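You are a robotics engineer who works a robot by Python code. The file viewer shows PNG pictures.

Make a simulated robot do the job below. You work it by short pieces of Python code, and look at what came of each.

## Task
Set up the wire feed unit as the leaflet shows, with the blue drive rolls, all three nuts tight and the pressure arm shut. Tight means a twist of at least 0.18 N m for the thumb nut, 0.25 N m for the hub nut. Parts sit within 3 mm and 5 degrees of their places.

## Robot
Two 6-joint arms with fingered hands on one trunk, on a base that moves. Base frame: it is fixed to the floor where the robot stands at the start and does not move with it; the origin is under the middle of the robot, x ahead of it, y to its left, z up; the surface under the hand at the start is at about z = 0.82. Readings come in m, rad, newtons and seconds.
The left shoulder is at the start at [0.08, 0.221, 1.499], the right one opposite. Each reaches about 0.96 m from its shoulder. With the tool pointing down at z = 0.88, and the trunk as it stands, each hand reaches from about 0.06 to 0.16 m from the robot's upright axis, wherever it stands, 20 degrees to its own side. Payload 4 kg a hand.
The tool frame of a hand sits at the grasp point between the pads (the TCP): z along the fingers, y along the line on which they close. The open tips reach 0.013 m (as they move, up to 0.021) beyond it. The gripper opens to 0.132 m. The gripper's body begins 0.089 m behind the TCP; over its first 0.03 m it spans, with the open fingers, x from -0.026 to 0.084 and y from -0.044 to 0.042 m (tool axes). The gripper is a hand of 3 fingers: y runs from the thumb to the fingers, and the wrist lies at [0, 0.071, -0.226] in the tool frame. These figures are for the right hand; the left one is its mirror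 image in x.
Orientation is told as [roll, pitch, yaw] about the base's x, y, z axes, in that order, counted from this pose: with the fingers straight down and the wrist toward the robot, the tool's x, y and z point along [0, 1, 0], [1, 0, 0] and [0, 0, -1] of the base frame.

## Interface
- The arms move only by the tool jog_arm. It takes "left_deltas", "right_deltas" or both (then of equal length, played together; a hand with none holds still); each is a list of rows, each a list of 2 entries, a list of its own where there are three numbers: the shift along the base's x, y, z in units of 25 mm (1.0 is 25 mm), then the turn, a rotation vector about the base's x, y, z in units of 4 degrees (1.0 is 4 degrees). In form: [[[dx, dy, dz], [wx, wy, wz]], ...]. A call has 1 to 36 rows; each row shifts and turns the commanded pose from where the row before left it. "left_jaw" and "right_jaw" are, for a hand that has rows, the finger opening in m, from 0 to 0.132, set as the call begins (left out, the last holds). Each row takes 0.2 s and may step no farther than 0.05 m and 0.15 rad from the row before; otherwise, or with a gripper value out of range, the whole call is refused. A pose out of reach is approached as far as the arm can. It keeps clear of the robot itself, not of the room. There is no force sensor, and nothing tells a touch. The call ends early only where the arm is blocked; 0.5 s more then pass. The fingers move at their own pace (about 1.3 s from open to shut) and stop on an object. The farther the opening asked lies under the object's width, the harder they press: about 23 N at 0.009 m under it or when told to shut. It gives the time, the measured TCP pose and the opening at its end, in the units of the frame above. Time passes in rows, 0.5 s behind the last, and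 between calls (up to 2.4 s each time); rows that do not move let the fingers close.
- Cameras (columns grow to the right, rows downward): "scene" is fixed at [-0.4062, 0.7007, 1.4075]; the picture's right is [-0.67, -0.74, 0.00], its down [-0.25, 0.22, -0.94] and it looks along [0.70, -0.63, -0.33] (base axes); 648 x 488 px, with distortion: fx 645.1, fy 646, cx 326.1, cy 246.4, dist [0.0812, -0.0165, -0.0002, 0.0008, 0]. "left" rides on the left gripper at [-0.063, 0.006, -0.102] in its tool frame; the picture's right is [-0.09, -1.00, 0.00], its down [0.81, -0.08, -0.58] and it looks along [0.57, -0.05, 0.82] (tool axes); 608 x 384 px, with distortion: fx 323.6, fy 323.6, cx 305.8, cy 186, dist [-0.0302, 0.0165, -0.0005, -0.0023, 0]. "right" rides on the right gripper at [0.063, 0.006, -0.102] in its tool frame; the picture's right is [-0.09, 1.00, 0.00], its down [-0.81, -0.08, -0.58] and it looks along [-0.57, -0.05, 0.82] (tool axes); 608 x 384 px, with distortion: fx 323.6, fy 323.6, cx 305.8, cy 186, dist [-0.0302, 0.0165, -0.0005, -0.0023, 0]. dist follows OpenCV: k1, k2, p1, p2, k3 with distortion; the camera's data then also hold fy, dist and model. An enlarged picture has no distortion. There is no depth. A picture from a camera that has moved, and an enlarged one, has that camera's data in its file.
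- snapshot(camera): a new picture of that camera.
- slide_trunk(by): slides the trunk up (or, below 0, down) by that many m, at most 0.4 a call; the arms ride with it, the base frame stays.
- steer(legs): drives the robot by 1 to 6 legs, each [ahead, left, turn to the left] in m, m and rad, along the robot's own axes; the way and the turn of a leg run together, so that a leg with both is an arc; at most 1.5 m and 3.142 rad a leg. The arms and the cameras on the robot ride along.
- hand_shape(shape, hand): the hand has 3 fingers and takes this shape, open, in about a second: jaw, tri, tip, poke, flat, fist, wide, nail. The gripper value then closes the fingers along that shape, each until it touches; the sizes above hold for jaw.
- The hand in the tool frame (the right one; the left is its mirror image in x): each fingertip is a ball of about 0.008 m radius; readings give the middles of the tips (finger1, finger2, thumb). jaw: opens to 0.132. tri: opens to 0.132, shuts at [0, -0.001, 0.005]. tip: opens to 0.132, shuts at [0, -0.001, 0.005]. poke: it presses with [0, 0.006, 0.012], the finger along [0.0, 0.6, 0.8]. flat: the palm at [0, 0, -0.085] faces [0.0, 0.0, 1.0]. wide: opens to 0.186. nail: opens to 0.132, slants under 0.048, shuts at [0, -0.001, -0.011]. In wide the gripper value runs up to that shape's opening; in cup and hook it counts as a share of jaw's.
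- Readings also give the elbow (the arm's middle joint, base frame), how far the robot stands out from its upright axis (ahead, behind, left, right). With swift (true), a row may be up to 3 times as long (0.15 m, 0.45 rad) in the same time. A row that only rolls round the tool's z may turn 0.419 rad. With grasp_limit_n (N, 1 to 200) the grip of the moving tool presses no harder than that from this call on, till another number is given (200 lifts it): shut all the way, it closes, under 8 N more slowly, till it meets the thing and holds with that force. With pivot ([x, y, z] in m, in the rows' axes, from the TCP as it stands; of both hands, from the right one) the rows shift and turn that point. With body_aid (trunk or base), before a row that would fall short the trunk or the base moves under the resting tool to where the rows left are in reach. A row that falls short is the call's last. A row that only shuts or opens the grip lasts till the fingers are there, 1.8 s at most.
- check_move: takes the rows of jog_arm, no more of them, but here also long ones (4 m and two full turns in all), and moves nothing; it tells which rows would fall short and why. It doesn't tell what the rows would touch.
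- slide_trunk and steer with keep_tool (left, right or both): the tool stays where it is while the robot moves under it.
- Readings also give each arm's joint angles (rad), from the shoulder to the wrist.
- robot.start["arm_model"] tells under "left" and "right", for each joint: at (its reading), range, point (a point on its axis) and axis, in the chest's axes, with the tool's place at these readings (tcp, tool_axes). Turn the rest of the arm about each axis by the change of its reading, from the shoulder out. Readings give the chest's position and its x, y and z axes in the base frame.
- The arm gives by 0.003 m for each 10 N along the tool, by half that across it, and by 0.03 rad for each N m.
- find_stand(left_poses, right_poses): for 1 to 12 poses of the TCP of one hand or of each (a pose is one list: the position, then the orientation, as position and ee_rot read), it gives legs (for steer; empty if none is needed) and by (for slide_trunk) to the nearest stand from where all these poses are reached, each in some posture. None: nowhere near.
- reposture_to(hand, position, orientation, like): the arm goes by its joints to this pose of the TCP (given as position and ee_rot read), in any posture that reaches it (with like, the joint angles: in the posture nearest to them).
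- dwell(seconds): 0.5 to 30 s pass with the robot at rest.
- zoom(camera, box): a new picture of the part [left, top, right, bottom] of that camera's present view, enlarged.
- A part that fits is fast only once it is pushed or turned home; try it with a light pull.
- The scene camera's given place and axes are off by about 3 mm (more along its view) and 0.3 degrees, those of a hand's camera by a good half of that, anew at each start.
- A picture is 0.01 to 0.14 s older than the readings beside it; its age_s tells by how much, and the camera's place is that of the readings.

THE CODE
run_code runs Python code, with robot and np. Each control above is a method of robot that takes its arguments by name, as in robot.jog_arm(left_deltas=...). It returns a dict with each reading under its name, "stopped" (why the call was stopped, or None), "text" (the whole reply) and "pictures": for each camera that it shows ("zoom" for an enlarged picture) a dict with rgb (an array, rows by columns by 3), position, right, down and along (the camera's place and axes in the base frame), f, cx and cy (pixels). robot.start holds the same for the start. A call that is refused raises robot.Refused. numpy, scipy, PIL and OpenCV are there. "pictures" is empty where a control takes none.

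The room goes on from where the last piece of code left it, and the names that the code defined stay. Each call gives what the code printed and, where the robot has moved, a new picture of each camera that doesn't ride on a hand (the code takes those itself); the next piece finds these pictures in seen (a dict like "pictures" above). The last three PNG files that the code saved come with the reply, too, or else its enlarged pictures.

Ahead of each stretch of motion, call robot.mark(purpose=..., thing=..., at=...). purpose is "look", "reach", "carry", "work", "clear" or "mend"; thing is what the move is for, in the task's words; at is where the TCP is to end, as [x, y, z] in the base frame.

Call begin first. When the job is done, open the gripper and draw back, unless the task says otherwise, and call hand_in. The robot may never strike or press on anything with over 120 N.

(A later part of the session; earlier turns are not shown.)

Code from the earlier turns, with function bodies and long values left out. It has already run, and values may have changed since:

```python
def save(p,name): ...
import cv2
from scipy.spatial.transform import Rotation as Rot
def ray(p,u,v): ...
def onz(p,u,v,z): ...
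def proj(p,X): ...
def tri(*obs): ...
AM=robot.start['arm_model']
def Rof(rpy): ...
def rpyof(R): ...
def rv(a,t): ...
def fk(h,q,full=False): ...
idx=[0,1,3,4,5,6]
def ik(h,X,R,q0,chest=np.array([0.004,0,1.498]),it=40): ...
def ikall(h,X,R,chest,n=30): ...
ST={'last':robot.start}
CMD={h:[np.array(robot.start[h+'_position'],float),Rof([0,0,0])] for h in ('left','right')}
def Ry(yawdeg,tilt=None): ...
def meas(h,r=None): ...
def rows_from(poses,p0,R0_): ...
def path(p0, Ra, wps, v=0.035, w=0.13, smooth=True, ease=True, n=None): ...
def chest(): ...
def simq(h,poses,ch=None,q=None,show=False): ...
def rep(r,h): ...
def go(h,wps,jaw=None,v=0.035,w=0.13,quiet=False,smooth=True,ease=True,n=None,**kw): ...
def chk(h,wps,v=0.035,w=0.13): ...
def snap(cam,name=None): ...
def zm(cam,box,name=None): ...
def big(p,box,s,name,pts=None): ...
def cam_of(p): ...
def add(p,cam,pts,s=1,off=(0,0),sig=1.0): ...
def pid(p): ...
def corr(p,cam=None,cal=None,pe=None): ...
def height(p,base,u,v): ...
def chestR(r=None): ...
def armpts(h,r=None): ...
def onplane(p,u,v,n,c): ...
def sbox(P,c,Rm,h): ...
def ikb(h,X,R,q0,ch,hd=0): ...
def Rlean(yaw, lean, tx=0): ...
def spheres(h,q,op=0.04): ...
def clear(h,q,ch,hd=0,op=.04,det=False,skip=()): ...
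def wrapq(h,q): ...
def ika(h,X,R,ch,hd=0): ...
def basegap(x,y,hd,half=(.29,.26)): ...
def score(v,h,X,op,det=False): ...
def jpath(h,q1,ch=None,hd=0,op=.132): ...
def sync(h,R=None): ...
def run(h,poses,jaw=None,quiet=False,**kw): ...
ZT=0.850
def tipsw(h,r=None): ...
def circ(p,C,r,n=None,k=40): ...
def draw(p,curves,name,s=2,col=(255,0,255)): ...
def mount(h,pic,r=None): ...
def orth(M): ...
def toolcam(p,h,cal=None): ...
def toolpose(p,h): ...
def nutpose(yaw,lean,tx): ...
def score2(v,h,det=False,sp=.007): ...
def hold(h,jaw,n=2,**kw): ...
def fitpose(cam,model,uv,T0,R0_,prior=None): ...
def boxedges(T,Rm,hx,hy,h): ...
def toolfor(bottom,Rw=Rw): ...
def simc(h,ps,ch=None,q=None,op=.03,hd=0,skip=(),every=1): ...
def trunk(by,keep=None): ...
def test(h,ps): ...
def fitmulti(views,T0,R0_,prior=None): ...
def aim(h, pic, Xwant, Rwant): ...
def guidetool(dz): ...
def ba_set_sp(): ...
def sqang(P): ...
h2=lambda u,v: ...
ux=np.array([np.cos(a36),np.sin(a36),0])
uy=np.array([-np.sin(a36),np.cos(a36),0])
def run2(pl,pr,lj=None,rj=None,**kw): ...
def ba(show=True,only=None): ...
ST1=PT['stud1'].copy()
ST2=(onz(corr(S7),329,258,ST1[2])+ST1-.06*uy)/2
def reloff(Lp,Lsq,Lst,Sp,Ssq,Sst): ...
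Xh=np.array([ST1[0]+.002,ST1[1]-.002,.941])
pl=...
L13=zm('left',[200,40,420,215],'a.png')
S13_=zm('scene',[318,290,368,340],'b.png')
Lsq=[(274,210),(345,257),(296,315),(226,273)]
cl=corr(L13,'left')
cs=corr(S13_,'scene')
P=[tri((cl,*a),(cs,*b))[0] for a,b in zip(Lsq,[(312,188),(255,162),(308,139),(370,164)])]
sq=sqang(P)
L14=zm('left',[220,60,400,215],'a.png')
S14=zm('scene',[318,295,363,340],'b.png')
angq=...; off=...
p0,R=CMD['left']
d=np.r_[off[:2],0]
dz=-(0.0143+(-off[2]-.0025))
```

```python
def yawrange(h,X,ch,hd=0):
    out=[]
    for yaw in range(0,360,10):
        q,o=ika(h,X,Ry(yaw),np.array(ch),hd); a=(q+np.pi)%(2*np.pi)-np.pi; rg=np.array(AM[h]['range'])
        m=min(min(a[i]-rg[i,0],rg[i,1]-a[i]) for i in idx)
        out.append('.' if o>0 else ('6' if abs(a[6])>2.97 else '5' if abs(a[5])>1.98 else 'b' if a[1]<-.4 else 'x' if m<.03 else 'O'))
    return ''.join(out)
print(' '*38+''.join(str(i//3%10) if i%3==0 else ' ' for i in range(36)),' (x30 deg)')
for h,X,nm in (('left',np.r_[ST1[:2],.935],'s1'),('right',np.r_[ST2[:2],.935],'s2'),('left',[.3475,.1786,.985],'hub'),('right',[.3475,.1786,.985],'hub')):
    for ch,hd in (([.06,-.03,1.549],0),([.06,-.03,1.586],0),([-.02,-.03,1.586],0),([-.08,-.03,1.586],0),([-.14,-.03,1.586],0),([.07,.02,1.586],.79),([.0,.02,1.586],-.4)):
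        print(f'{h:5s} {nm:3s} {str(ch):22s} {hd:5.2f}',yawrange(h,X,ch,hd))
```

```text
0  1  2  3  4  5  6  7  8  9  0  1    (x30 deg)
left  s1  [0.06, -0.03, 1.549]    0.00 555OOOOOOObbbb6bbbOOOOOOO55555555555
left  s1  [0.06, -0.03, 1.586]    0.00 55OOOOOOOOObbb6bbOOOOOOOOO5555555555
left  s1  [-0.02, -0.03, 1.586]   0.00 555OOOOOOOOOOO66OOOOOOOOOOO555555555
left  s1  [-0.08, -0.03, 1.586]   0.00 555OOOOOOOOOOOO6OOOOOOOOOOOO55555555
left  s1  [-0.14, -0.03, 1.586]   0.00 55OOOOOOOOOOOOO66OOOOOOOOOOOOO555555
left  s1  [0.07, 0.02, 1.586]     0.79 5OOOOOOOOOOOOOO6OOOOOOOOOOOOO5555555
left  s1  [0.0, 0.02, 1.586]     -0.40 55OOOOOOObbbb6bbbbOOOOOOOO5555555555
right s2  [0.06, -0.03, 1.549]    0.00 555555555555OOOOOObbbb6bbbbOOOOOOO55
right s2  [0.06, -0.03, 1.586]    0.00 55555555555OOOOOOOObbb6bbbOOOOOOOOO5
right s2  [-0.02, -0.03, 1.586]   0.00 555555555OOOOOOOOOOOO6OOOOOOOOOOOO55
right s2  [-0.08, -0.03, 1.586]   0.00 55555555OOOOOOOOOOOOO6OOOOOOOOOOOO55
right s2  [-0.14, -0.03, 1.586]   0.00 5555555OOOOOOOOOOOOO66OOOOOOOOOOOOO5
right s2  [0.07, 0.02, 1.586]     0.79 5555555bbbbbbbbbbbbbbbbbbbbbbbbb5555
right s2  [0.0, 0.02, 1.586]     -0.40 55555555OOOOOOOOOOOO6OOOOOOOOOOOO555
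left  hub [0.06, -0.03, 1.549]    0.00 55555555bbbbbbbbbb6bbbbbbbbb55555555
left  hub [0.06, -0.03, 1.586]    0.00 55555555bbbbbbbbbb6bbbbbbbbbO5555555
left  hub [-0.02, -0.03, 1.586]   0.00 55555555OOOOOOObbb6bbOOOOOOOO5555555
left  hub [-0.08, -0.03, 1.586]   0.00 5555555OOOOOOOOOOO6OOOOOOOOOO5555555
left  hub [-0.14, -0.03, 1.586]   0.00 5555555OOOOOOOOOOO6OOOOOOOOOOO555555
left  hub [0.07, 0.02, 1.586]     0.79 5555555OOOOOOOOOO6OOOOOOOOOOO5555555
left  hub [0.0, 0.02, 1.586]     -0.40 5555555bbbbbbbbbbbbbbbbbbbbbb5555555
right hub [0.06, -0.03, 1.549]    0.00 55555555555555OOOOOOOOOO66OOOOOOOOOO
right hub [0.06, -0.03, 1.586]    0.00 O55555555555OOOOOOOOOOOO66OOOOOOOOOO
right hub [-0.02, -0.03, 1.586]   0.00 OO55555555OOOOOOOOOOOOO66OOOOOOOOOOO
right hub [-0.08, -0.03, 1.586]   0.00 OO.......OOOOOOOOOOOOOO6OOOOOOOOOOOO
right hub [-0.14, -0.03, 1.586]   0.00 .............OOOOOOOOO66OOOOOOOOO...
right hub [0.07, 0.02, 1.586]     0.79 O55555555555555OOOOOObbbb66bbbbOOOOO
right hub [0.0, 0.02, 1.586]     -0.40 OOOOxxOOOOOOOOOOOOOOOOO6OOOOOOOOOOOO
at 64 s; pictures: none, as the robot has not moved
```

```python
p0,R=CMD['left']
N1=np.array([.5141,.1765,.8662])
Xh=N1+[.008,-.008,.05]
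pl=path(p0+[0,0,.001],R,[(p0+[0,0,.045],R),([.43,.08,.965],Ry(220)),(Xh+[0,-.005,.02],Ry(228)),(Xh,Ry(228))],v=.035)
q=simc('left',pl,op=.043,every=2,skip=('unit',))
robot.mark(purpose='clear',thing='second blue drive roll',at=(p0+[0,0,.045]).tolist())
run('left',[(p0+[0,0,.001],R)],jaw=.042)
robot.mark(purpose='reach',thing='thumb nut',at=N1.tolist())
run('left',pl)
L16=zm('left',[170,30,450,207],'a.png'); S16=zm('scene',[185,325,215,362],'b.png'); S16b=zm('scene',[325,295,380,340],'c.png')
```

```text
[ 0.345 -0.007  0.929] [-1.01 -0.27  1.88 -0.7  -1.62 -1.58] m 0.39 e 0.0 [(0.0866, 'hub', 'cam'), (0.1046, 'handle', 'knuckle')]
[0.379 0.028 0.959] [-0.83 -0.28  1.98 -0.69 -1.6  -1.73] m 0.41 e 0.0 [(0.0791, 'hub', 'cam'), (0.0997, 'handle', 'knuckle')]
[0.426 0.076 0.963] [-0.6  -0.26  1.97 -0.67 -1.5  -1.88] m 0.5 e 0.0 [(0.0661, 'hub', 'cam'), (0.1025, 'handle', 'tip')]
[0.475 0.121 0.951] [-0.39 -0.19  1.87 -0.64 -1.4  -1.97] m 0.6 e 0.0 [(0.0621, 'hub', 'knuckle'), (0.0976, 'handle', 'knuckle')]
[0.52  0.164 0.93 ] [-0.23 -0.09  1.72 -0.62 -1.31 -2.01] m 0.7 e 0.0 [(0.0821, 'hub', 'cam'), (0.0969, 'leaf', 'f2')]
[0.522 0.168 0.916] [-0.22 -0.09  1.68 -0.63 -1.26 -1.99] m 0.74 e 0.0 [(0.078, 'hub', 'cam'), (0.0922, 'table', 'tip')]
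t=65.0 left p=[ 0.3424 -0.0061  0.9106] rpy=[   0.11   -0.06 -146.22] open=0.0375 errmm=[-2.6  0.6  0.1] erot=[-0.13 -0.02  0.06] stop=None chest=[0.0606, -0.0307, 1.5487] q=[-1.019 -0.279  1.838 -0.696 -1.583 -1.531]
t=67.6 left p=[0.5209 0.1677 0.9163] rpy=[   0.23   -0.11 -132.01] open=0.0416 errmm=[-1.2 -0.8  0.1] erot=[-0.24 -0.09 -0.01] stop=None chest=[0.0609, -0.0302, 1.5488] q=[-0.216 -0.106  1.7   -0.625 -1.264 -1.991]
at 68 s; pictures: scene, a.png, b.png, c.png
```

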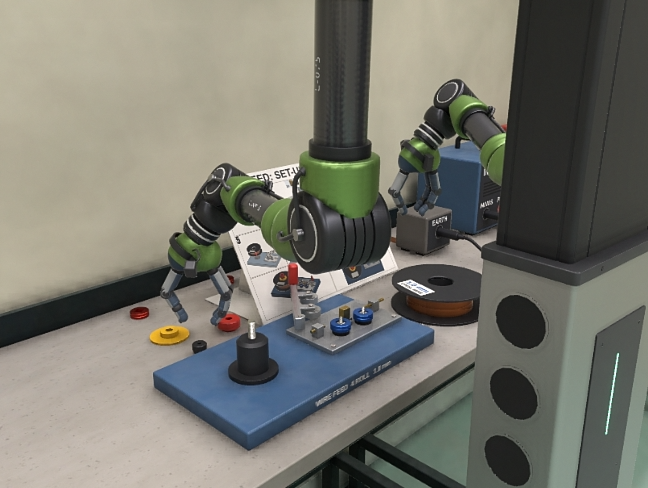

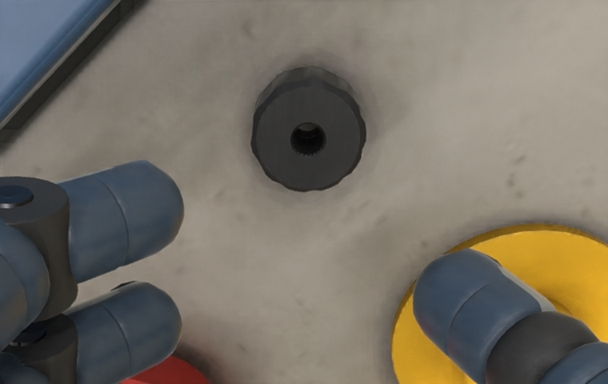

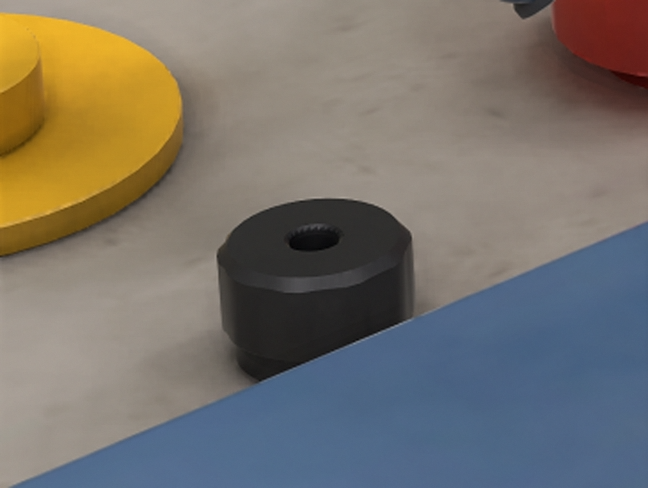

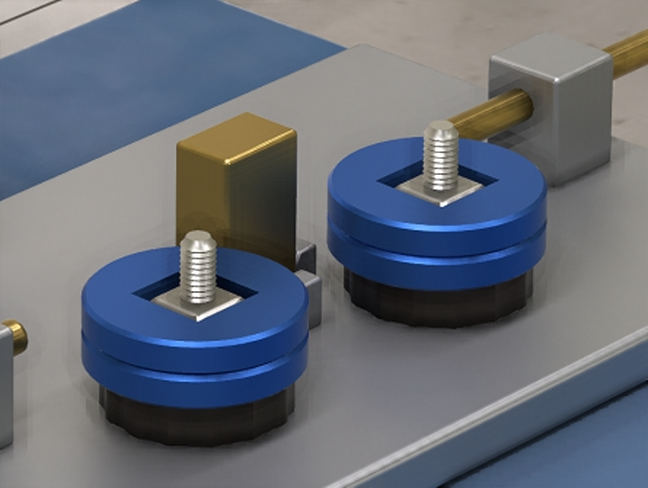

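```python
cl=corr(L16,'left'); cs=corr(S16,'scene'); n,e=tri((cl,308,139),(cs,314,238)); print(n,e,np.linalg.norm(onz(cl,251,135,n[2]-.001)-onz(cl,367,135,n[2]-.001)))
side=n+cs['right']*-.0118
print([height(cs,side,*a)[2]-ZT for a in[(218,257),(223,335),(238,366)]], np.linalg.norm(onz(cs,217,255,n[2]-.001)-onz(cs,413,248,n[2]-.001)))
R=Ry(228); NC=np.array([0,.0012,0])   # nut centre in the tool frame
want=np.r_[n[:2],n[2]-.0045+.0047]-R@NC
X=want-np.array([-.0012,-.0002,.0022]); print(want,X,toolpose(L16,'left')[0]-CMD['left'][0])
go('left',[(X+[0,0,.02],R),(X,R)],v=.018,jaw=.03)
L17=zm('left',[200,100,420,239],'a.png')
hold('left',0.0,n=1,grasp_limit_n=14); print(ST['last']['left_fingertips'])
L18=zm('left',[200,100,420,239],'b.png'); S18=zm('scene',[180,320,220,362],'c.png')
```

```text
[0.5137 0.1779 0.8679] [0.0006, 0.0006] 0.025631944942785433
[np.float64(0.015256810804991305), np.float64(0.00348116198270354), np.float64(-0.0014357588409089628)] 0.02612645155006311
[0.5145 0.1788 0.8681] [0.5157 0.179  0.8659] [-0.0009  0.0011  0.0009]
t=68.9 left p=[0.5144 0.1784 0.8653] rpy=[   0.11    0.   -132.01] open=0.0304 errmm=[-1.3 -0.6 -0.6] erot=[-0.08 -0.09 -0.01] stop=None chest=[0.061, -0.0303, 1.5488] q=[-0.19  -0.108  1.553 -0.653 -1.131 -1.92 ]
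t=70.2 left p=[0.5141 0.1783 0.8654] rpy=[   0.11   -0.11 -132.01] open=0.0185 errmm=[-1.6 -0.7 -0.5] erot=[-0.16 -0.01 -0.01] stop=None chest=[0.0611, -0.0303, 1.5488] q=[-0.19  -0.108  1.555 -0.653 -1.131 -1.922]
[[-0.0117, 0.0163, 0.0056], [0.0121, 0.0175, 0.0055], [0.0001, -0.0173, 0.0042]]
at 70 s; pictures: scene, a.png, b.png, c.png
```

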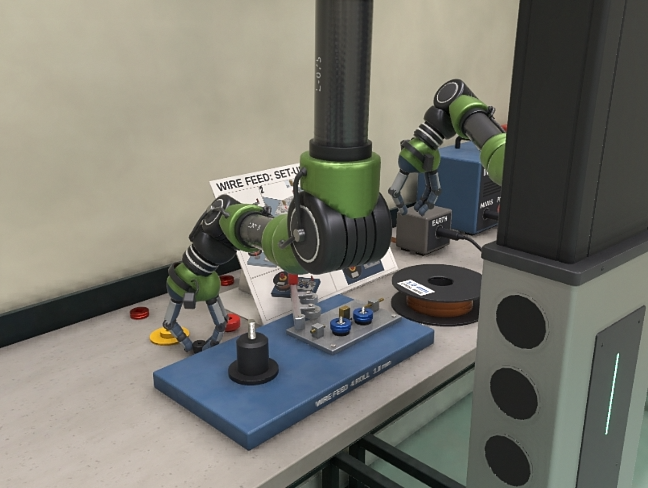

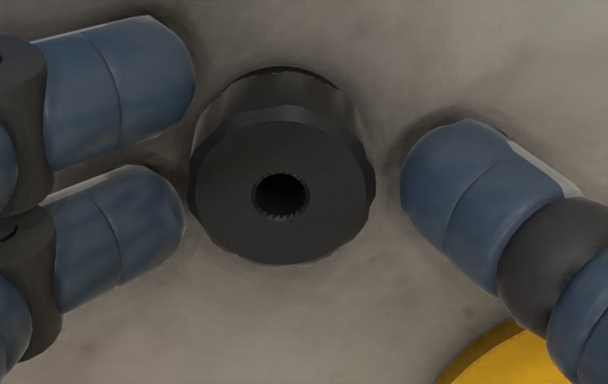

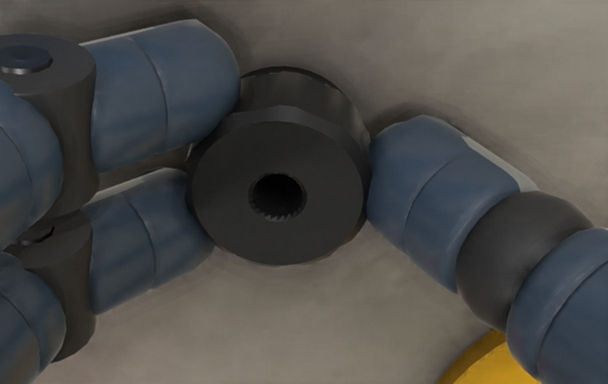

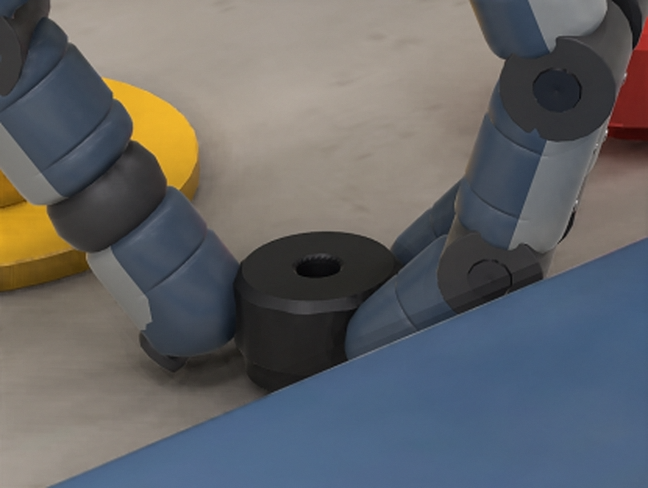

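```python
p0=CMD['left'][0]; R=Ry(238)
Xh=np.r_[ST1[:2],.9405]-R@np.array([0,.002,0])+[.001,-.0008,0]
pl=path(*CMD['left'],[(p0+[0,0,.06],Ry(228)),([.43,.08,.965],Ry(230)),(Xh+[0,0,.016],R),(Xh,R)],v=.03)
simc('left',pl,op=.02,every=3,skip=('unit',))
robot.mark(purpose='carry',thing='thumb nut',at=[ST1[0],ST1[1],.93])
run('left',pl); print(ST['last']['left_fingertips'])
L19=zm('left',[200,50,420,230],'a.png'); S19=zm('scene',[320,292,364,336],'b.png')
```

```text
[0.516 0.179 0.882] [-0.19 -0.1   1.59 -0.64 -1.17 -1.95] m 0.84 e 0.0 [(0.0581, 'table', 'tip'), (0.0667, 'hub', 'cam')]
[0.485 0.143 0.94 ] [-0.32 -0.17  1.83 -0.65 -1.39 -1.94] m 0.62 e 0.0 [(0.0591, 'hub', 'cam'), (0.1046, 'leaf', 'tip')]
[0.429 0.079 0.963] [-0.59 -0.23  1.94 -0.69 -1.62 -1.75] m 0.39 e 0.0 [(0.0675, 'hub', 'cam'), (0.0952, 'handle', 'f2')]
[0.366 0.017 0.959] [-0.89 -0.22  1.92 -0.7  -1.86 -1.43] m 0.14 e 0.0 [(0.0796, 'hub', 'knuckle'), (0.1193, 'handle', 'f1')]
[ 0.344 -0.006  0.94 ] [-0.99 -0.2   1.86 -0.67 -1.91 -1.29] m 0.1 e 0.0 [(0.0982, 'hub', 'knuckle'), (0.1165, 'table', 'tip')]
t=73.2 left p=[ 0.3441 -0.0062  0.9398] rpy=[   0.17    0.11 -121.93] open=0.0199 errmm=[ 0.3 -0.3 -0.7] erot=[ 0.01 -0.21  0.07] stop=None chest=[0.0606, -0.0305, 1.5488] q=[-0.998 -0.209  1.866 -0.668 -1.915 -1.276]
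[[-0.0121, 0.0158, 0.0042], [0.0121, 0.0175, 0.0055], [0.0001, -0.0165, 0.0026]]
at 73 s; pictures: scene, a.png, b.png
```

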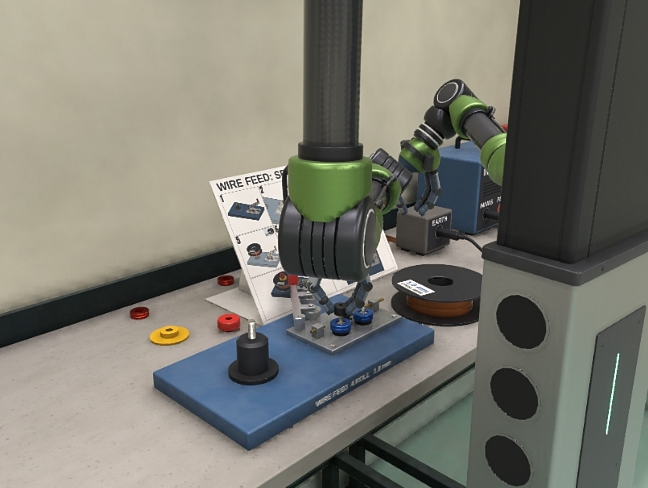

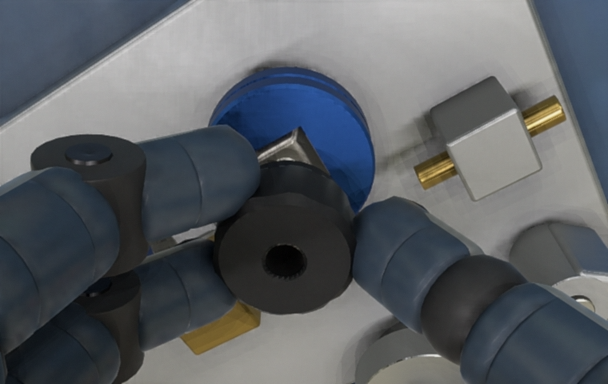

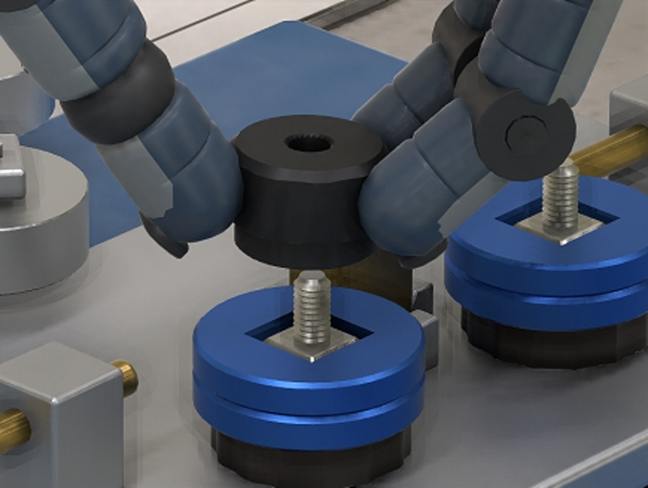

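```python
L19b=zm('left',[250,95,360,205]); S19b=zm('scene',[328,298,356,326])
cl=corr(L19,'left'); cs=corr(S19,'scene')
k,e=tri((cl,299,126),(cs,313,362)); print('corner',k,e,'->stud',k+.00725*(ux-uy), ST1, onz(cs,312,274,ST1[2]))
nt,e=tri((cl,285.5,261),(cs,310,142)); print('nut top',nt,e)
def nutcurves(c,top,axis=(0,0,1),dims=((.0036,0),(.0115,0),(.013,-.0018),(.013,-.013),(.0112,-.018))):
    axis=np.array(axis,float);axis/=np.linalg.norm(axis); return [circ(c,top+axis*dz,r,axis) for r,dz in dims]
def bright(p,g=.55):
    q=dict(p); q['rgb']=(255*(p['rgb']/255.)**g).astype(np.uint8); return q
c=corr(L19b,'left'); draw(bright(L19b),nutcurves(c,nt),'a.png')
c=corr(S19b,'scene'); draw(bright(S19b),nutcurves(c,nt),'b.png')
```

```text
corner [ 0.3342 -0.0003  0.9097] [0.0001, 0.0001] ->stud [ 0.3419 -0.0071  0.9097] [ 0.3417 -0.0068  0.9199] [ 0.3422 -0.0074  0.9199]
nut top [ 0.3434 -0.0079  0.9421] [0.0, 0.0]
at 73 s; pictures: a.png, b.png
```

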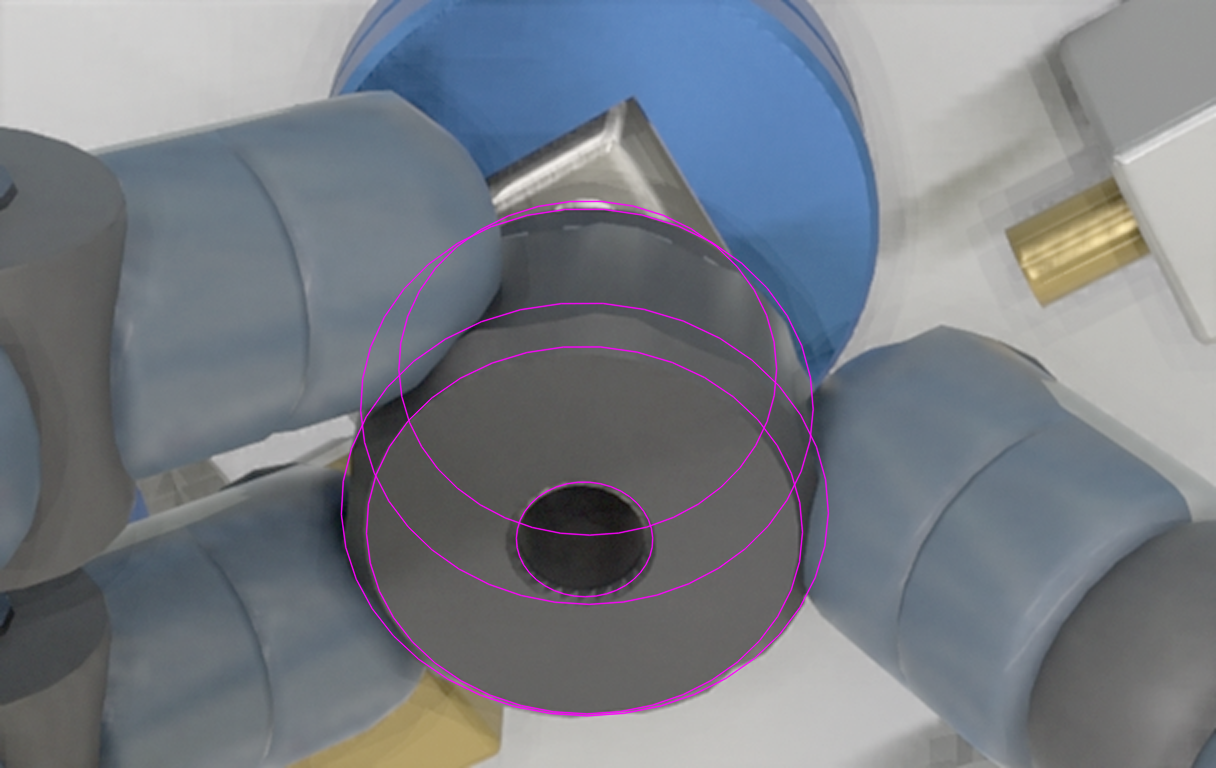

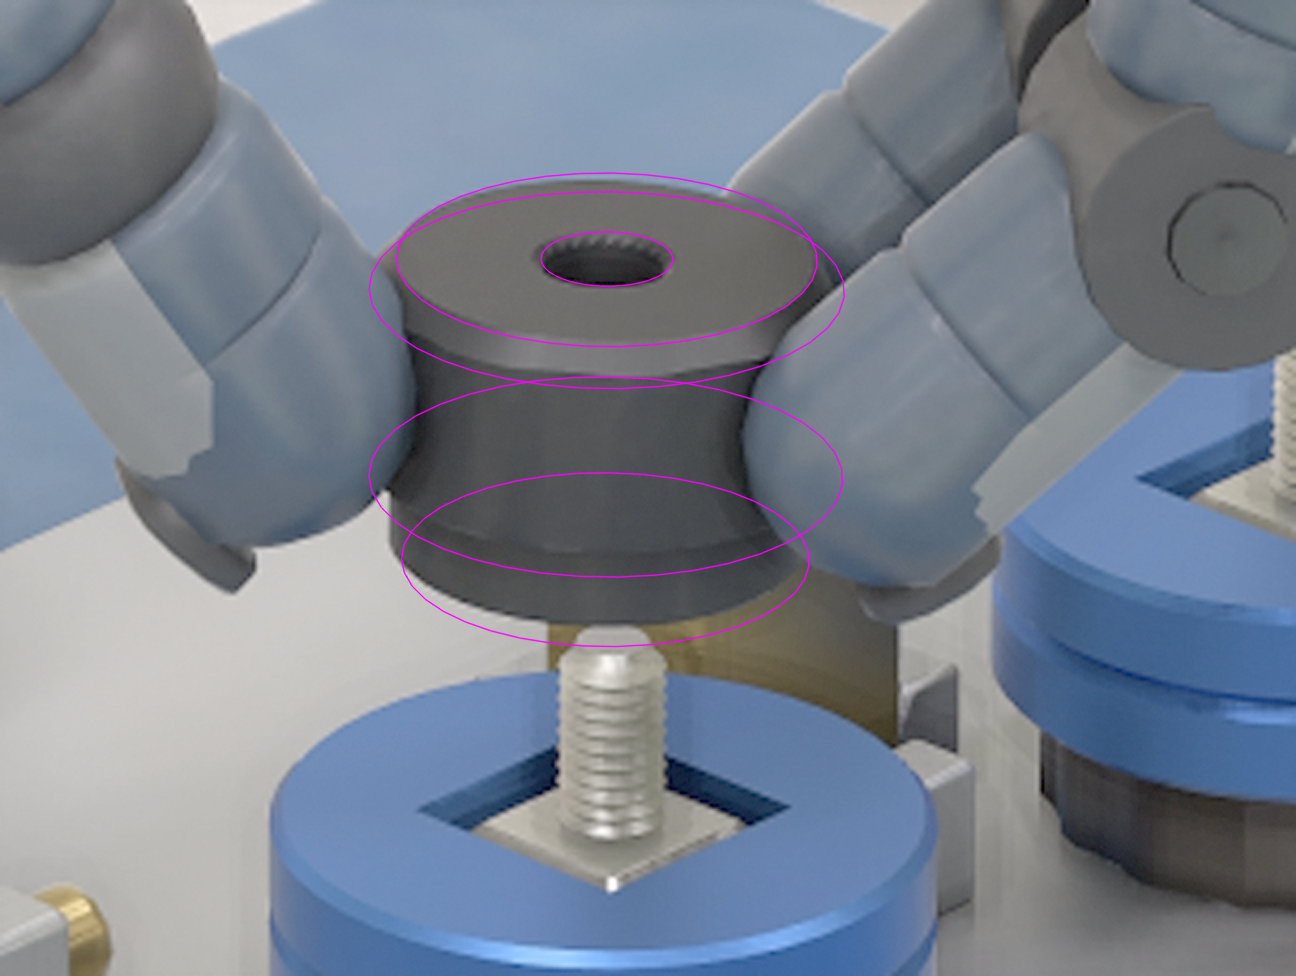

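```python
p0,R=CMD['left']; d=np.array([-.0021,.0005,0])
run('left',[(p0+d+[0,0,z],R) for z in (-.001,-.004,-.007,-.0095)])
L20=zm('left',[250,95,360,205],'a.png'); S20=zm('scene',[328,300,356,328]); save(bright(S20),'b.png'); print(ST['last']['left_fingertips'])
```

```text
t=74.4 left p=[ 0.3403 -0.004   0.932 ] rpy=[   0.17    0.   -122.04] open=0.0199 errmm=[-1.4  1.4  1. ] erot=[-0.09 -0.15 -0.04] stop=None chest=[0.0607, -0.0305, 1.5488] q=[-1.005 -0.211  1.843 -0.661 -1.899 -1.253]
[[-0.0121, 0.0158, 0.0042], [0.0121, 0.0175, 0.0055], [0.0001, -0.0165, 0.0026]]
at 74 s; pictures: scene, a.png, b.png
```

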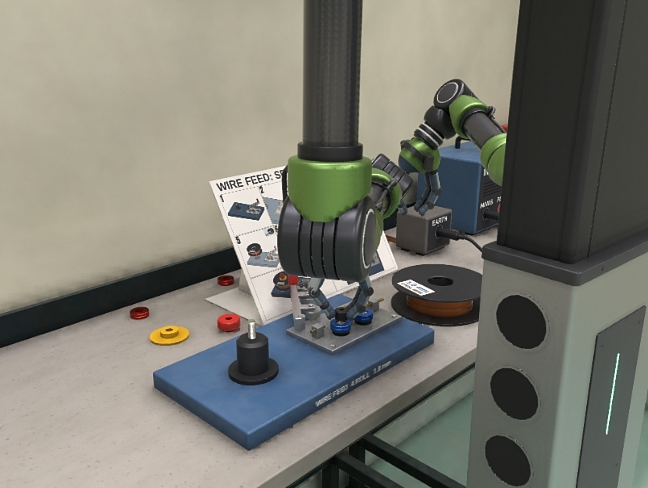

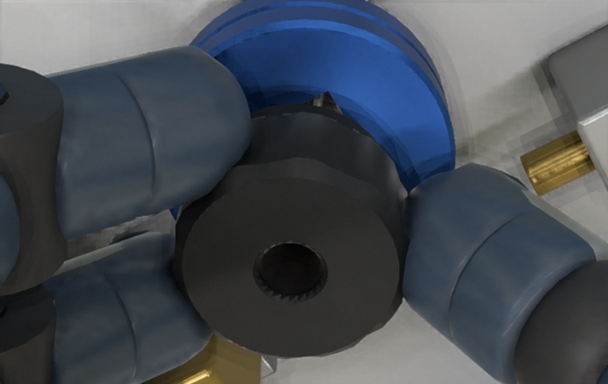

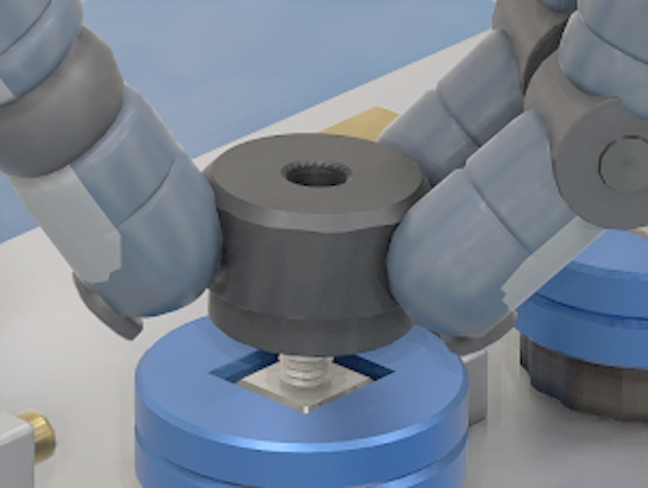

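```python
cl=corr(L20,'left'); cs=corr(S20,'scene')
k,e=tri((cl,327,91),(cs,305,414)); st=k+.00725*(ux-uy); print('stud',st,e)
nt,e=tri((cl,290,271),(cs,315,173)); print('nut top',nt,e,nt-st)
tp,tR=toolpose(L20,'left'); print(tp,tR.T@(nt-tp))
tc=toolcam(L20,'left'); print(onz(tc,290,271,-.0022))
```

```text
stud [ 0.3407 -0.0057  0.9105] [0.0002, 0.0002]
nut top [ 0.3398 -0.0068  0.9345] [0.0003, 0.0003] [-0.0009 -0.0011  0.024 ]
[ 0.34   -0.005   0.9321] [ 0.0008  0.0016 -0.0024]
[ 0.0007  0.0019 -0.0022]
at 74 s; pictures: none, as the robot has not moved
```

```python
NC=np.array([.0007,.0019,0])
def twist(h,c,y0,y1,z0,z1,nc,step=16):
    n=int(np.ceil(abs(y1-y0)/step)); out=[]
    for t in np.arange(1,n+1)/n:
        R=Ry(y0+(y1-y0)*t); out.append((np.r_[c[:2],z0+(z1-z0)*t]-R@nc,R))
    return out
p0,R=CMD['left']; C1=p0+R@NC+[.0007,.0006,0]
robot.mark(purpose='work',thing='thumb nut',at=C1.tolist())
zc=p0[2]-.0025
run('left',[(np.r_[C1[:2],zc]-R@NC,R)]*2)
S21=zm('scene',[328,300,356,328]); save(bright(S21),'a.png')
run('left',twist('left',C1,238,162,zc,zc-.0005,NC,step=8))
L22=zm('left',[250,95,360,205],'b.png'); S22=zm('scene',[328,300,356,328]); save(bright(S22),'c.png'); print(ST['last']['left_fingertips'])
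```

```text
t=75.2 left p=[ 0.3414 -0.0054  0.9296] rpy=[   0.17    0.   -122.04] open=0.0196 errmm=[-1.  -0.6  1.1] erot=[-0.09 -0.15 -0.04] stop=None chest=[0.0603, -0.0308, 1.5488] q=[-1.    -0.213  1.836 -0.658 -1.89  -1.253]
t=77.8 left p=[ 0.3433 -0.0059  0.9284] rpy=[  0.17  -0.06 162.03] open=0.0184 errmm=[-0.7  0.8  0.4] erot=[-0.15  0.11  0.03] stop=None chest=[0.0602, -0.0306, 1.5488] q=[-0.908 -0.429  2.    -0.44  -1.007 -2.412]
[[-0.0126, 0.0144, 0.0033], [0.012, 0.0169, 0.0053], [-0.0002, -0.0171, 0.0046]]
at 78 s; pictures: scene, a.png, b.png, c.png
```

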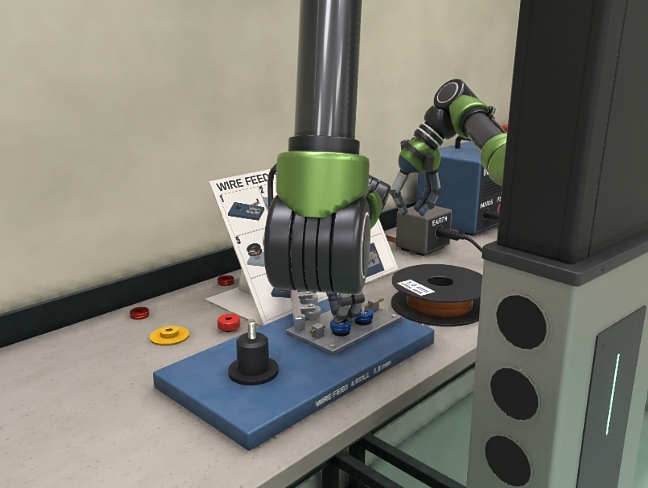

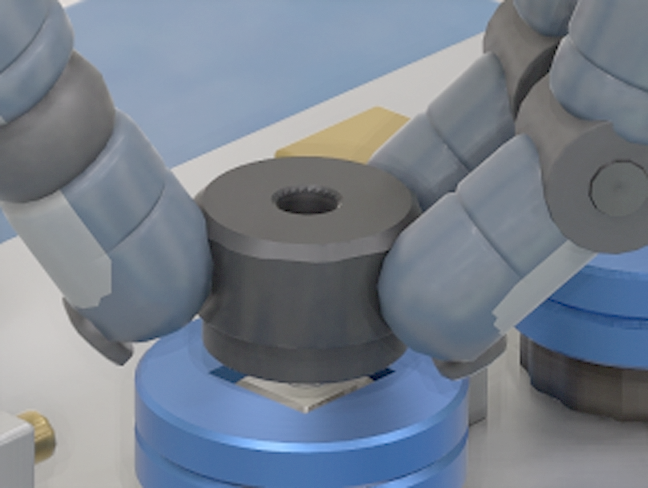

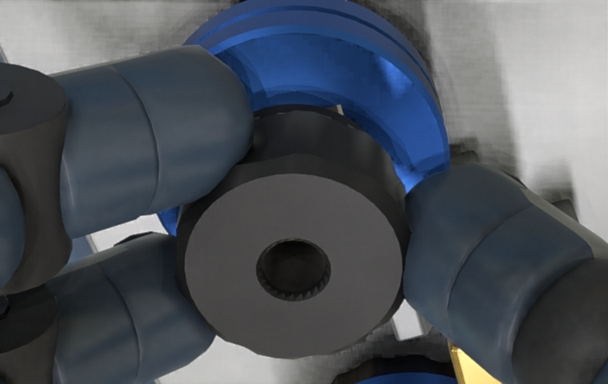

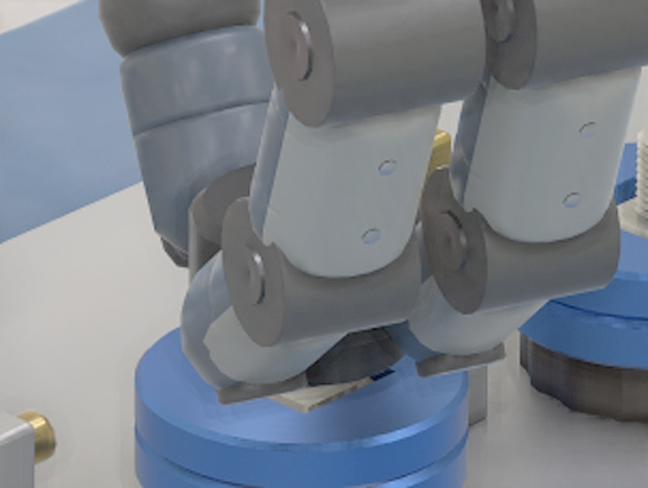

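```python
hold('left',.028,n=1,quiet=True)
run('left',twist('left',C1,162,238,zc-.0005,zc,NC,step=19))
L23=zm('left',[250,95,360,205],'a.png'); S23=zm('scene',[328,300,356,328]); save(bright(S23),'b.png'); print(ST['last']['left_fingertips'])
```

```text
t=80.6 left p=[ 0.3408 -0.0045  0.9293] rpy=[   0.11   -0.06 -121.87] open=0.0287 errmm=[-1.6  0.3  0.8] erot=[-0.11 -0.07  0.13] stop=None chest=[0.0608, -0.0309, 1.5488] q=[-1.002 -0.211  1.834 -0.66  -1.892 -1.251]
[[-0.0122, 0.0223, 0.0059], [0.0125, 0.0219, 0.0049], [0.0, -0.0236, 0.0037]]
at 81 s; pictures: scene, a.png, b.png
```

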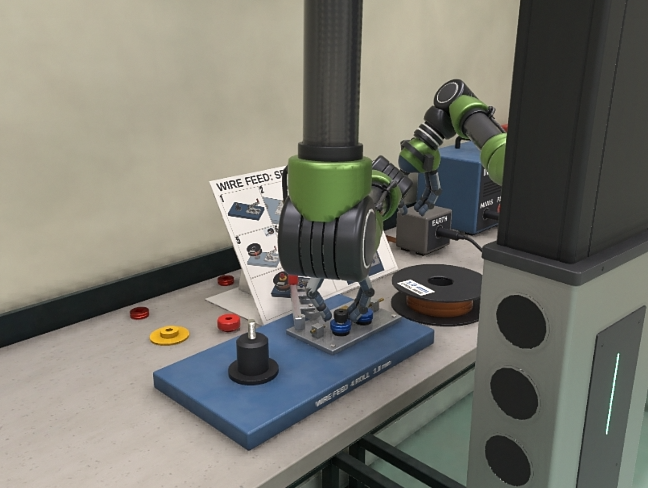

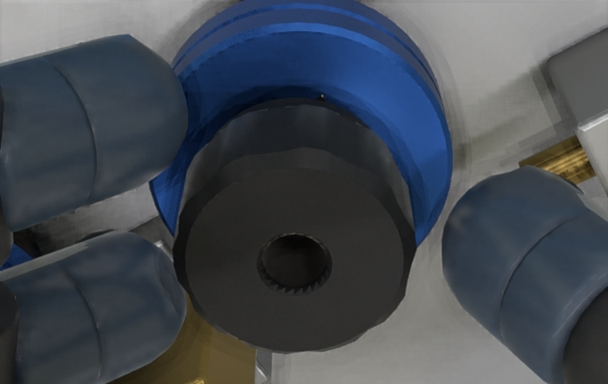

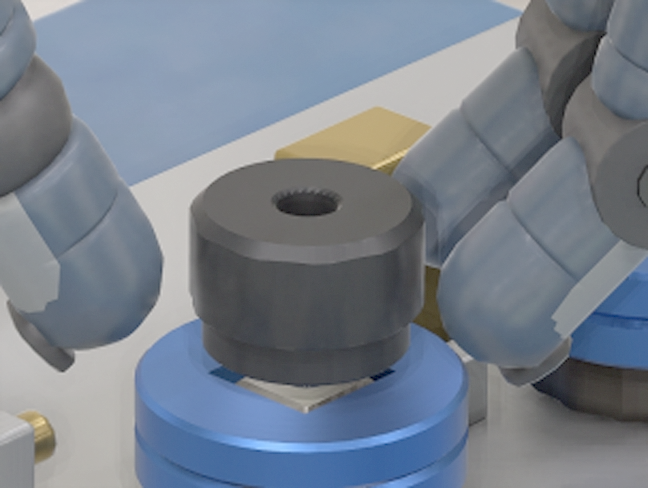

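```python
def gray(p): return cv2.GaussianBlur(cv2.cvtColor(bright(p)['rgb'],cv2.COLOR_RGB2GRAY).astype(np.float32),(0,0),1.5)
def track(p,ref,box,rng=(12,50)):
    l,t,r_,b=box; T=gray(ref)[t:b,l:r_]; I=gray(p)[t-rng[0]:b+rng[1],l-rng[0]:r_+rng[0]]
    m=cv2.matchTemplate(I,T,cv2.TM_CCOEFF_NORMED); j,i=np.unravel_index(m.argmax(),m.shape)
    dy=0
    if 0<j<m.shape[0]-1: dy=.5*(m[j-1,i]-m[j+1,i])/(m[j-1,i]-2*m[j,i]+m[j+1,i])
    return i-rng[0],round(float(j-rng[0]+dy),1),round(float(m.max()),2)
def stroke(h,c,ya,yb,z,nc,op,force,dz=-.0006,back=True,znext=None,step=13):
    r=run(h,[(CMD[h][0].copy(),CMD[h][1].copy())]+twist(h,c,ya,yb,z,z+dz,nc,step=step),jaw=0.0,quiet=True,grasp_limit_n=force)
    p,R=meas(h); e=np.degrees(Rot.from_matrix(R@CMD[h][1].T).as_rotvec()); s=f"t={r['time_s']} erot={e.round(2)} err={((p-CMD[h][0])*1e3).round(1)} op={r[h+'_opening']}"
    pic=zm(h,[250,95,360,205])
    if back: run(h,[(CMD[h][0].copy(),CMD[h][1].copy())]+twist(h,c,yb,ya,z+dz,z if znext is None else znext,nc,step=20),jaw=op,quiet=True)
    return s,pic
z=zc
for k in range(3):
    s,pic=stroke('left',C1,238,162,z,NC,.028,14,znext=z-.0002); z-=.0002
    S=zm('scene',[328,300,356,328]); print(k,s,track(S,S23,(255,175,360,232)))
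save(bright(S),'b.png'); save(pic,'a.png')
```

```text
0 t=83.3 erot=[-0.24  0.02  0.26] err=[ 0.2 -0.1  0.6] op=0.0191 (np.int64(0), 1.8, 1.0)
1 t=88.6 erot=[-0.25  0.14 -0.02] err=[-0.8 -1.7  1.2] op=0.0202 (np.int64(0), 3.4, 1.0)
2 t=93.5 erot=[0.11 0.15 0.2 ] err=[ 0.4 -0.8  1. ] op=0.0176 (np.int64(0), 5.1, 1.0)
at 96 s; pictures: scene, b.png, a.png
```

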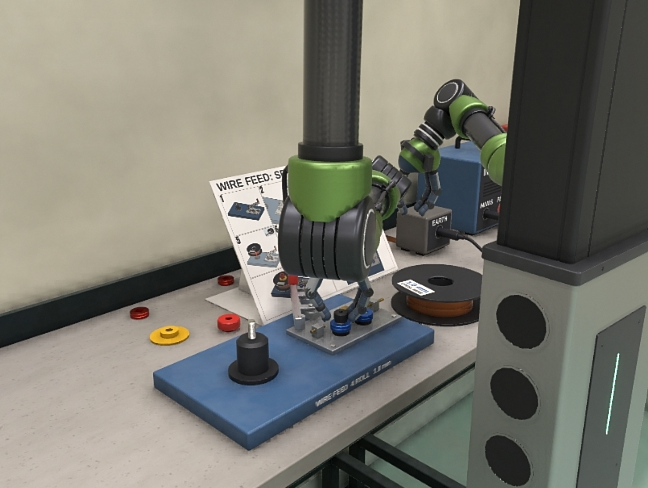

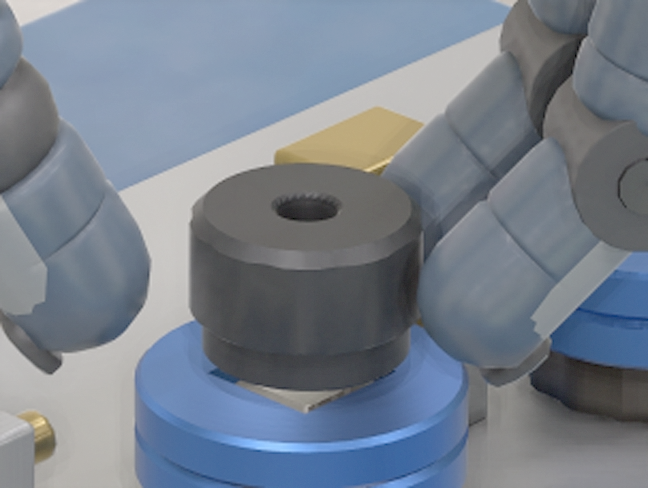

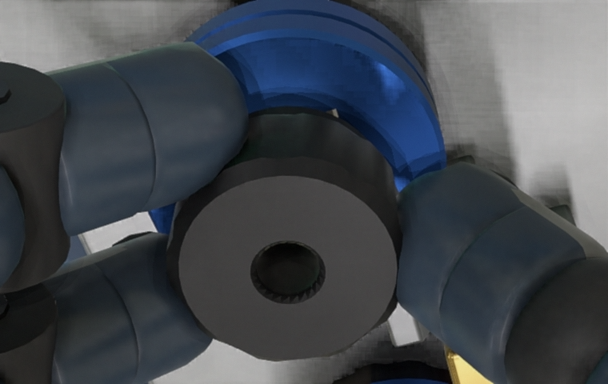

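```python
prev=5.1
for k in range(18):
    s,pic=stroke('left',C1,239,160,z,NC,.028,14,znext=z-.00015,step=16); z-=.00015
    S=zm('scene',[328,300,356,328]); tr=track(S,S23,(255,175,360,232)); print(k,s,tr)
    adv=tr[1]-prev; prev=tr[1]
    if adv<1.2: break
save(bright(S),'b.png'); save(pic,'a.png')
```

```text
0 t=98.3 erot=[-0.08 -0.22  0.03] err=[-0.6 -0.9  1.9] op=0.0189 (np.int64(0), 6.9, 1.0)
1 t=102.8 erot=[-0.03  0.07 -0.09] err=[ 0.  -0.4  0.9] op=0.0175 (np.int64(0), 8.8, 1.0)
2 t=107.5 erot=[ 0.18 -0.01 -0.09] err=[-1.2 -1.   0.5] op=0.017 (np.int64(0), 10.6, 1.0)
3 t=112.6 erot=[-0.15 -0.07 -0.14] err=[-0.8 -0.6  0.3] op=0.0192 (np.int64(0), 12.3, 1.0)
4 t=117.3 erot=[-0.09  0.09 -0.09] err=[-0.9 -0.5  1.8] op=0.0177 (np.int64(0), 14.1, 1.0)
5 t=122.2 erot=[-0.13 -0.01 -0.32] err=[ 0.6 -2.1  0.2] op=0.0164 (np.int64(0), 15.9, 1.0)
6 t=127.1 erot=[-0.15 -0.07 -0.2 ] err=[-0.4 -1.9  1.3] op=0.0175 (np.int64(0), 17.8, 1.0)
7 t=131.7 erot=[-0.36  0.01  0.14] err=[ 0.7 -1.7  0.9] op=0.0203 (np.int64(0), 19.4, 1.0)
8 t=136.5 erot=[ 0.06 -0.33  0.08] err=[ 0.4 -1.6  0.7] op=0.0178 (np.int64(0), 21.4, 1.0)
9 t=141.4 erot=[0.   0.18 0.08] err=[-0.1 -3.1  2.4] op=0.0178 (np.int64(0), 23.2, 1.0)
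10 t=146.3 erot=[ 0.    0.   -0.03] err=[ 0.6 -2.5  1. ] op=0.0194 (np.int64(0), 25.0, 1.0)
11 t=151.0 erot=[-0.   -0.18  0.14] err=[ 0.8 -1.4  0.9] op=0.0178 (np.int64(0), 26.8, 1.0)
12 t=156.0 erot=[-0.4   0.08  0.03] err=[ 1.  -2.7  0.5] op=0.0194 (np.int64(0), 28.8, 0.99)
13 t=160.7 erot=[-0.38 -0.04  0.03] err=[ 1.3 -2.5  1.3] op=0.0194 (np.int64(0), 30.6, 0.99)
14 t=165.5 erot=[-0.36  0.01  0.14] err=[ 0.6 -3.4  2.2] op=0.0183 (np.int64(0), 31.6, 0.99)
at 168 s; pictures: scene, b.png, a.png
```

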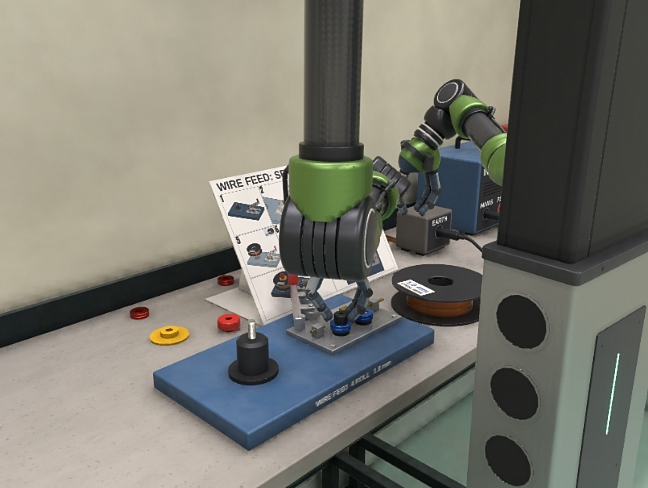

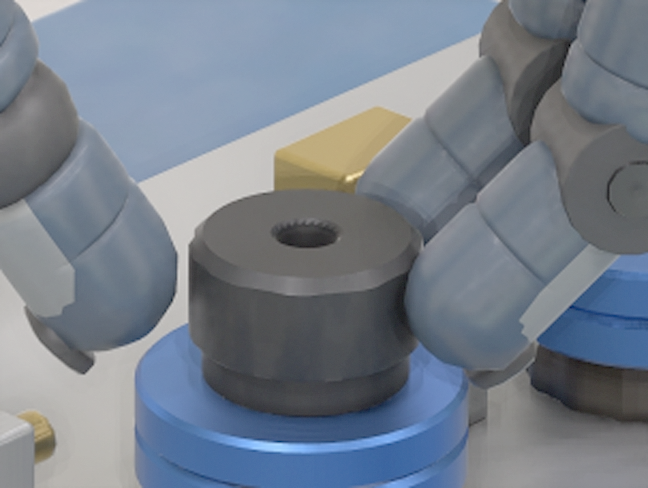

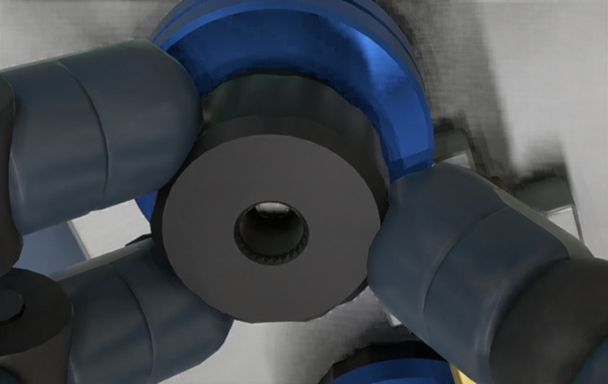

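```python
L24=zm('left',[220,80,400,210]); save(bright(L24,.7),'a.png'); rep(ST['last'],'left'); print(ST['last']['left_fingertips'],ST['last']['robot x, y, heading'],C1,z)
S24=S
```

```text
t=167.7 left p=[ 0.3438 -0.0048  0.9273] rpy=[   0.23   -0.11 -121.18] open=0.0248 errmm=[ 1.5 -0.   1.6] erot=[-0.22 -0.14 -0.18] stop=None chest=[0.0612, -0.0321, 1.5488] q=[-0.988 -0.208  1.826 -0.656 -1.887 -1.248]
[[-0.0123, 0.0214, 0.0047], [0.0116, 0.0209, 0.0045], [0.0002, -0.0188, 0.0026]] [0.06, -0.028, -0.001] [ 0.3419 -0.0068  0.931 ] 0.9256500000000004
at 168 s; pictures: a.png
```

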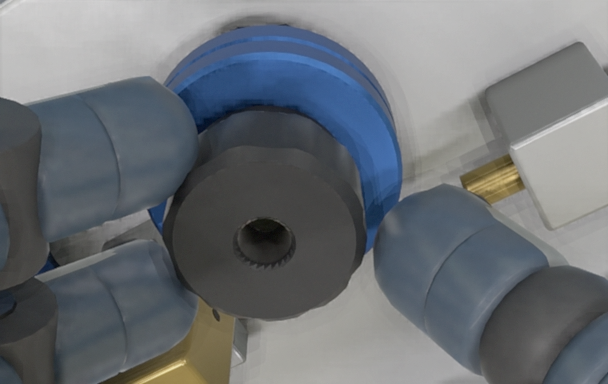

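```python
cl=corr(L24,'left'); cs=corr(S24,'scene'); nt,e=tri((cl,265,243),(cs,306,234)); tp,tR=toolpose(L24,'left'); print(nt,e,tp,tR.T@(nt-tp))
tc=toolcam(L24,'left'); print(onz(tc,265,243,(tR.T@(nt-tp))[2]))
L24b=zm('left',[220,80,400,210]); print(L24b['position'],L24['position'])
```

```text
[ 0.341  -0.0068  0.9267] [0.0005, 0.0005] [ 0.3434 -0.0046  0.9286] [-0.0009  0.0032  0.0019]
[-0.0011  0.0036  0.0019]
[0.2865 0.023  1.0302] [0.2865 0.023  1.0302]
at 168 s; pictures: 350_zoom.png
```

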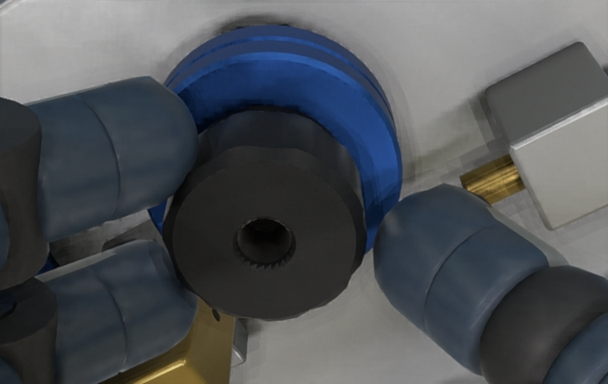

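```python
NC=np.array([.0002,.002,0]); C1b=C1+[-.0008,-.0002,0]; z=.9226
R=Ry(234)
run('left',[(np.r_[C1b[:2],z+.001]-R@NC,R),(np.r_[C1b[:2],z]-R@NC,R)],jaw=.029)
hold('left',0.0,n=2,grasp_limit_n=200); print(ST['last']['left_fingertips'])
La=zm('left',[250,95,360,205]); save(bright(La,.5),'a.png')
run('left',twist('left',C1b,234,198,z,z-.0003,NC,step=5)); print(ST['last']['left_fingertips'])
Lb=zm('left',[250,95,360,205]); save(bright(Lb,.5),'b.png')
S=zm('scene',[328,300,356,328]); save(bright(S),'c.png')
```

```text
t=168.7 left p=[ 0.344  -0.0046  0.922 ] rpy=[   0.06   -0.17 -126.39] open=0.0261 errmm=[ 1.8  0.6 -0.6] erot=[-0.17  0.06 -0.39] stop=None chest=[0.0612, -0.0318, 1.5488] q=[-0.997 -0.218  1.827 -0.667 -1.833 -1.309]
t=170.0 left p=[ 0.3443 -0.0045  0.9218] rpy=[   0.     -0.29 -126.05] open=0.0192 errmm=[ 2.1  0.7 -0.8] erot=[-0.23  0.17 -0.05] stop=None chest=[0.0614, -0.0318, 1.5488] q=[-0.995 -0.218  1.827 -0.667 -1.831 -1.309]
[[-0.0125, 0.02, 0.0052], [0.0122, 0.0166, 0.0057], [-0.0002, -0.0149, 0.0032]]
t=172.1 left p=[ 0.3451 -0.0091  0.9245] rpy=[   0.17   -0.34 -161.57] open=0.019 errmm=[ 2.1 -2.9  2.2] erot=[-0.27  0.27  0.43] stop=None chest=[0.0611, -0.032, 1.5499] q=[-1.005 -0.325  1.913 -0.677 -1.428 -1.766]
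[[-0.0125, 0.02, 0.0052], [0.0119, 0.0144, 0.0043], [0.0002, -0.0144, 0.0023]]
at 172 s; pictures: scene, a.png, b.png, c.png
```

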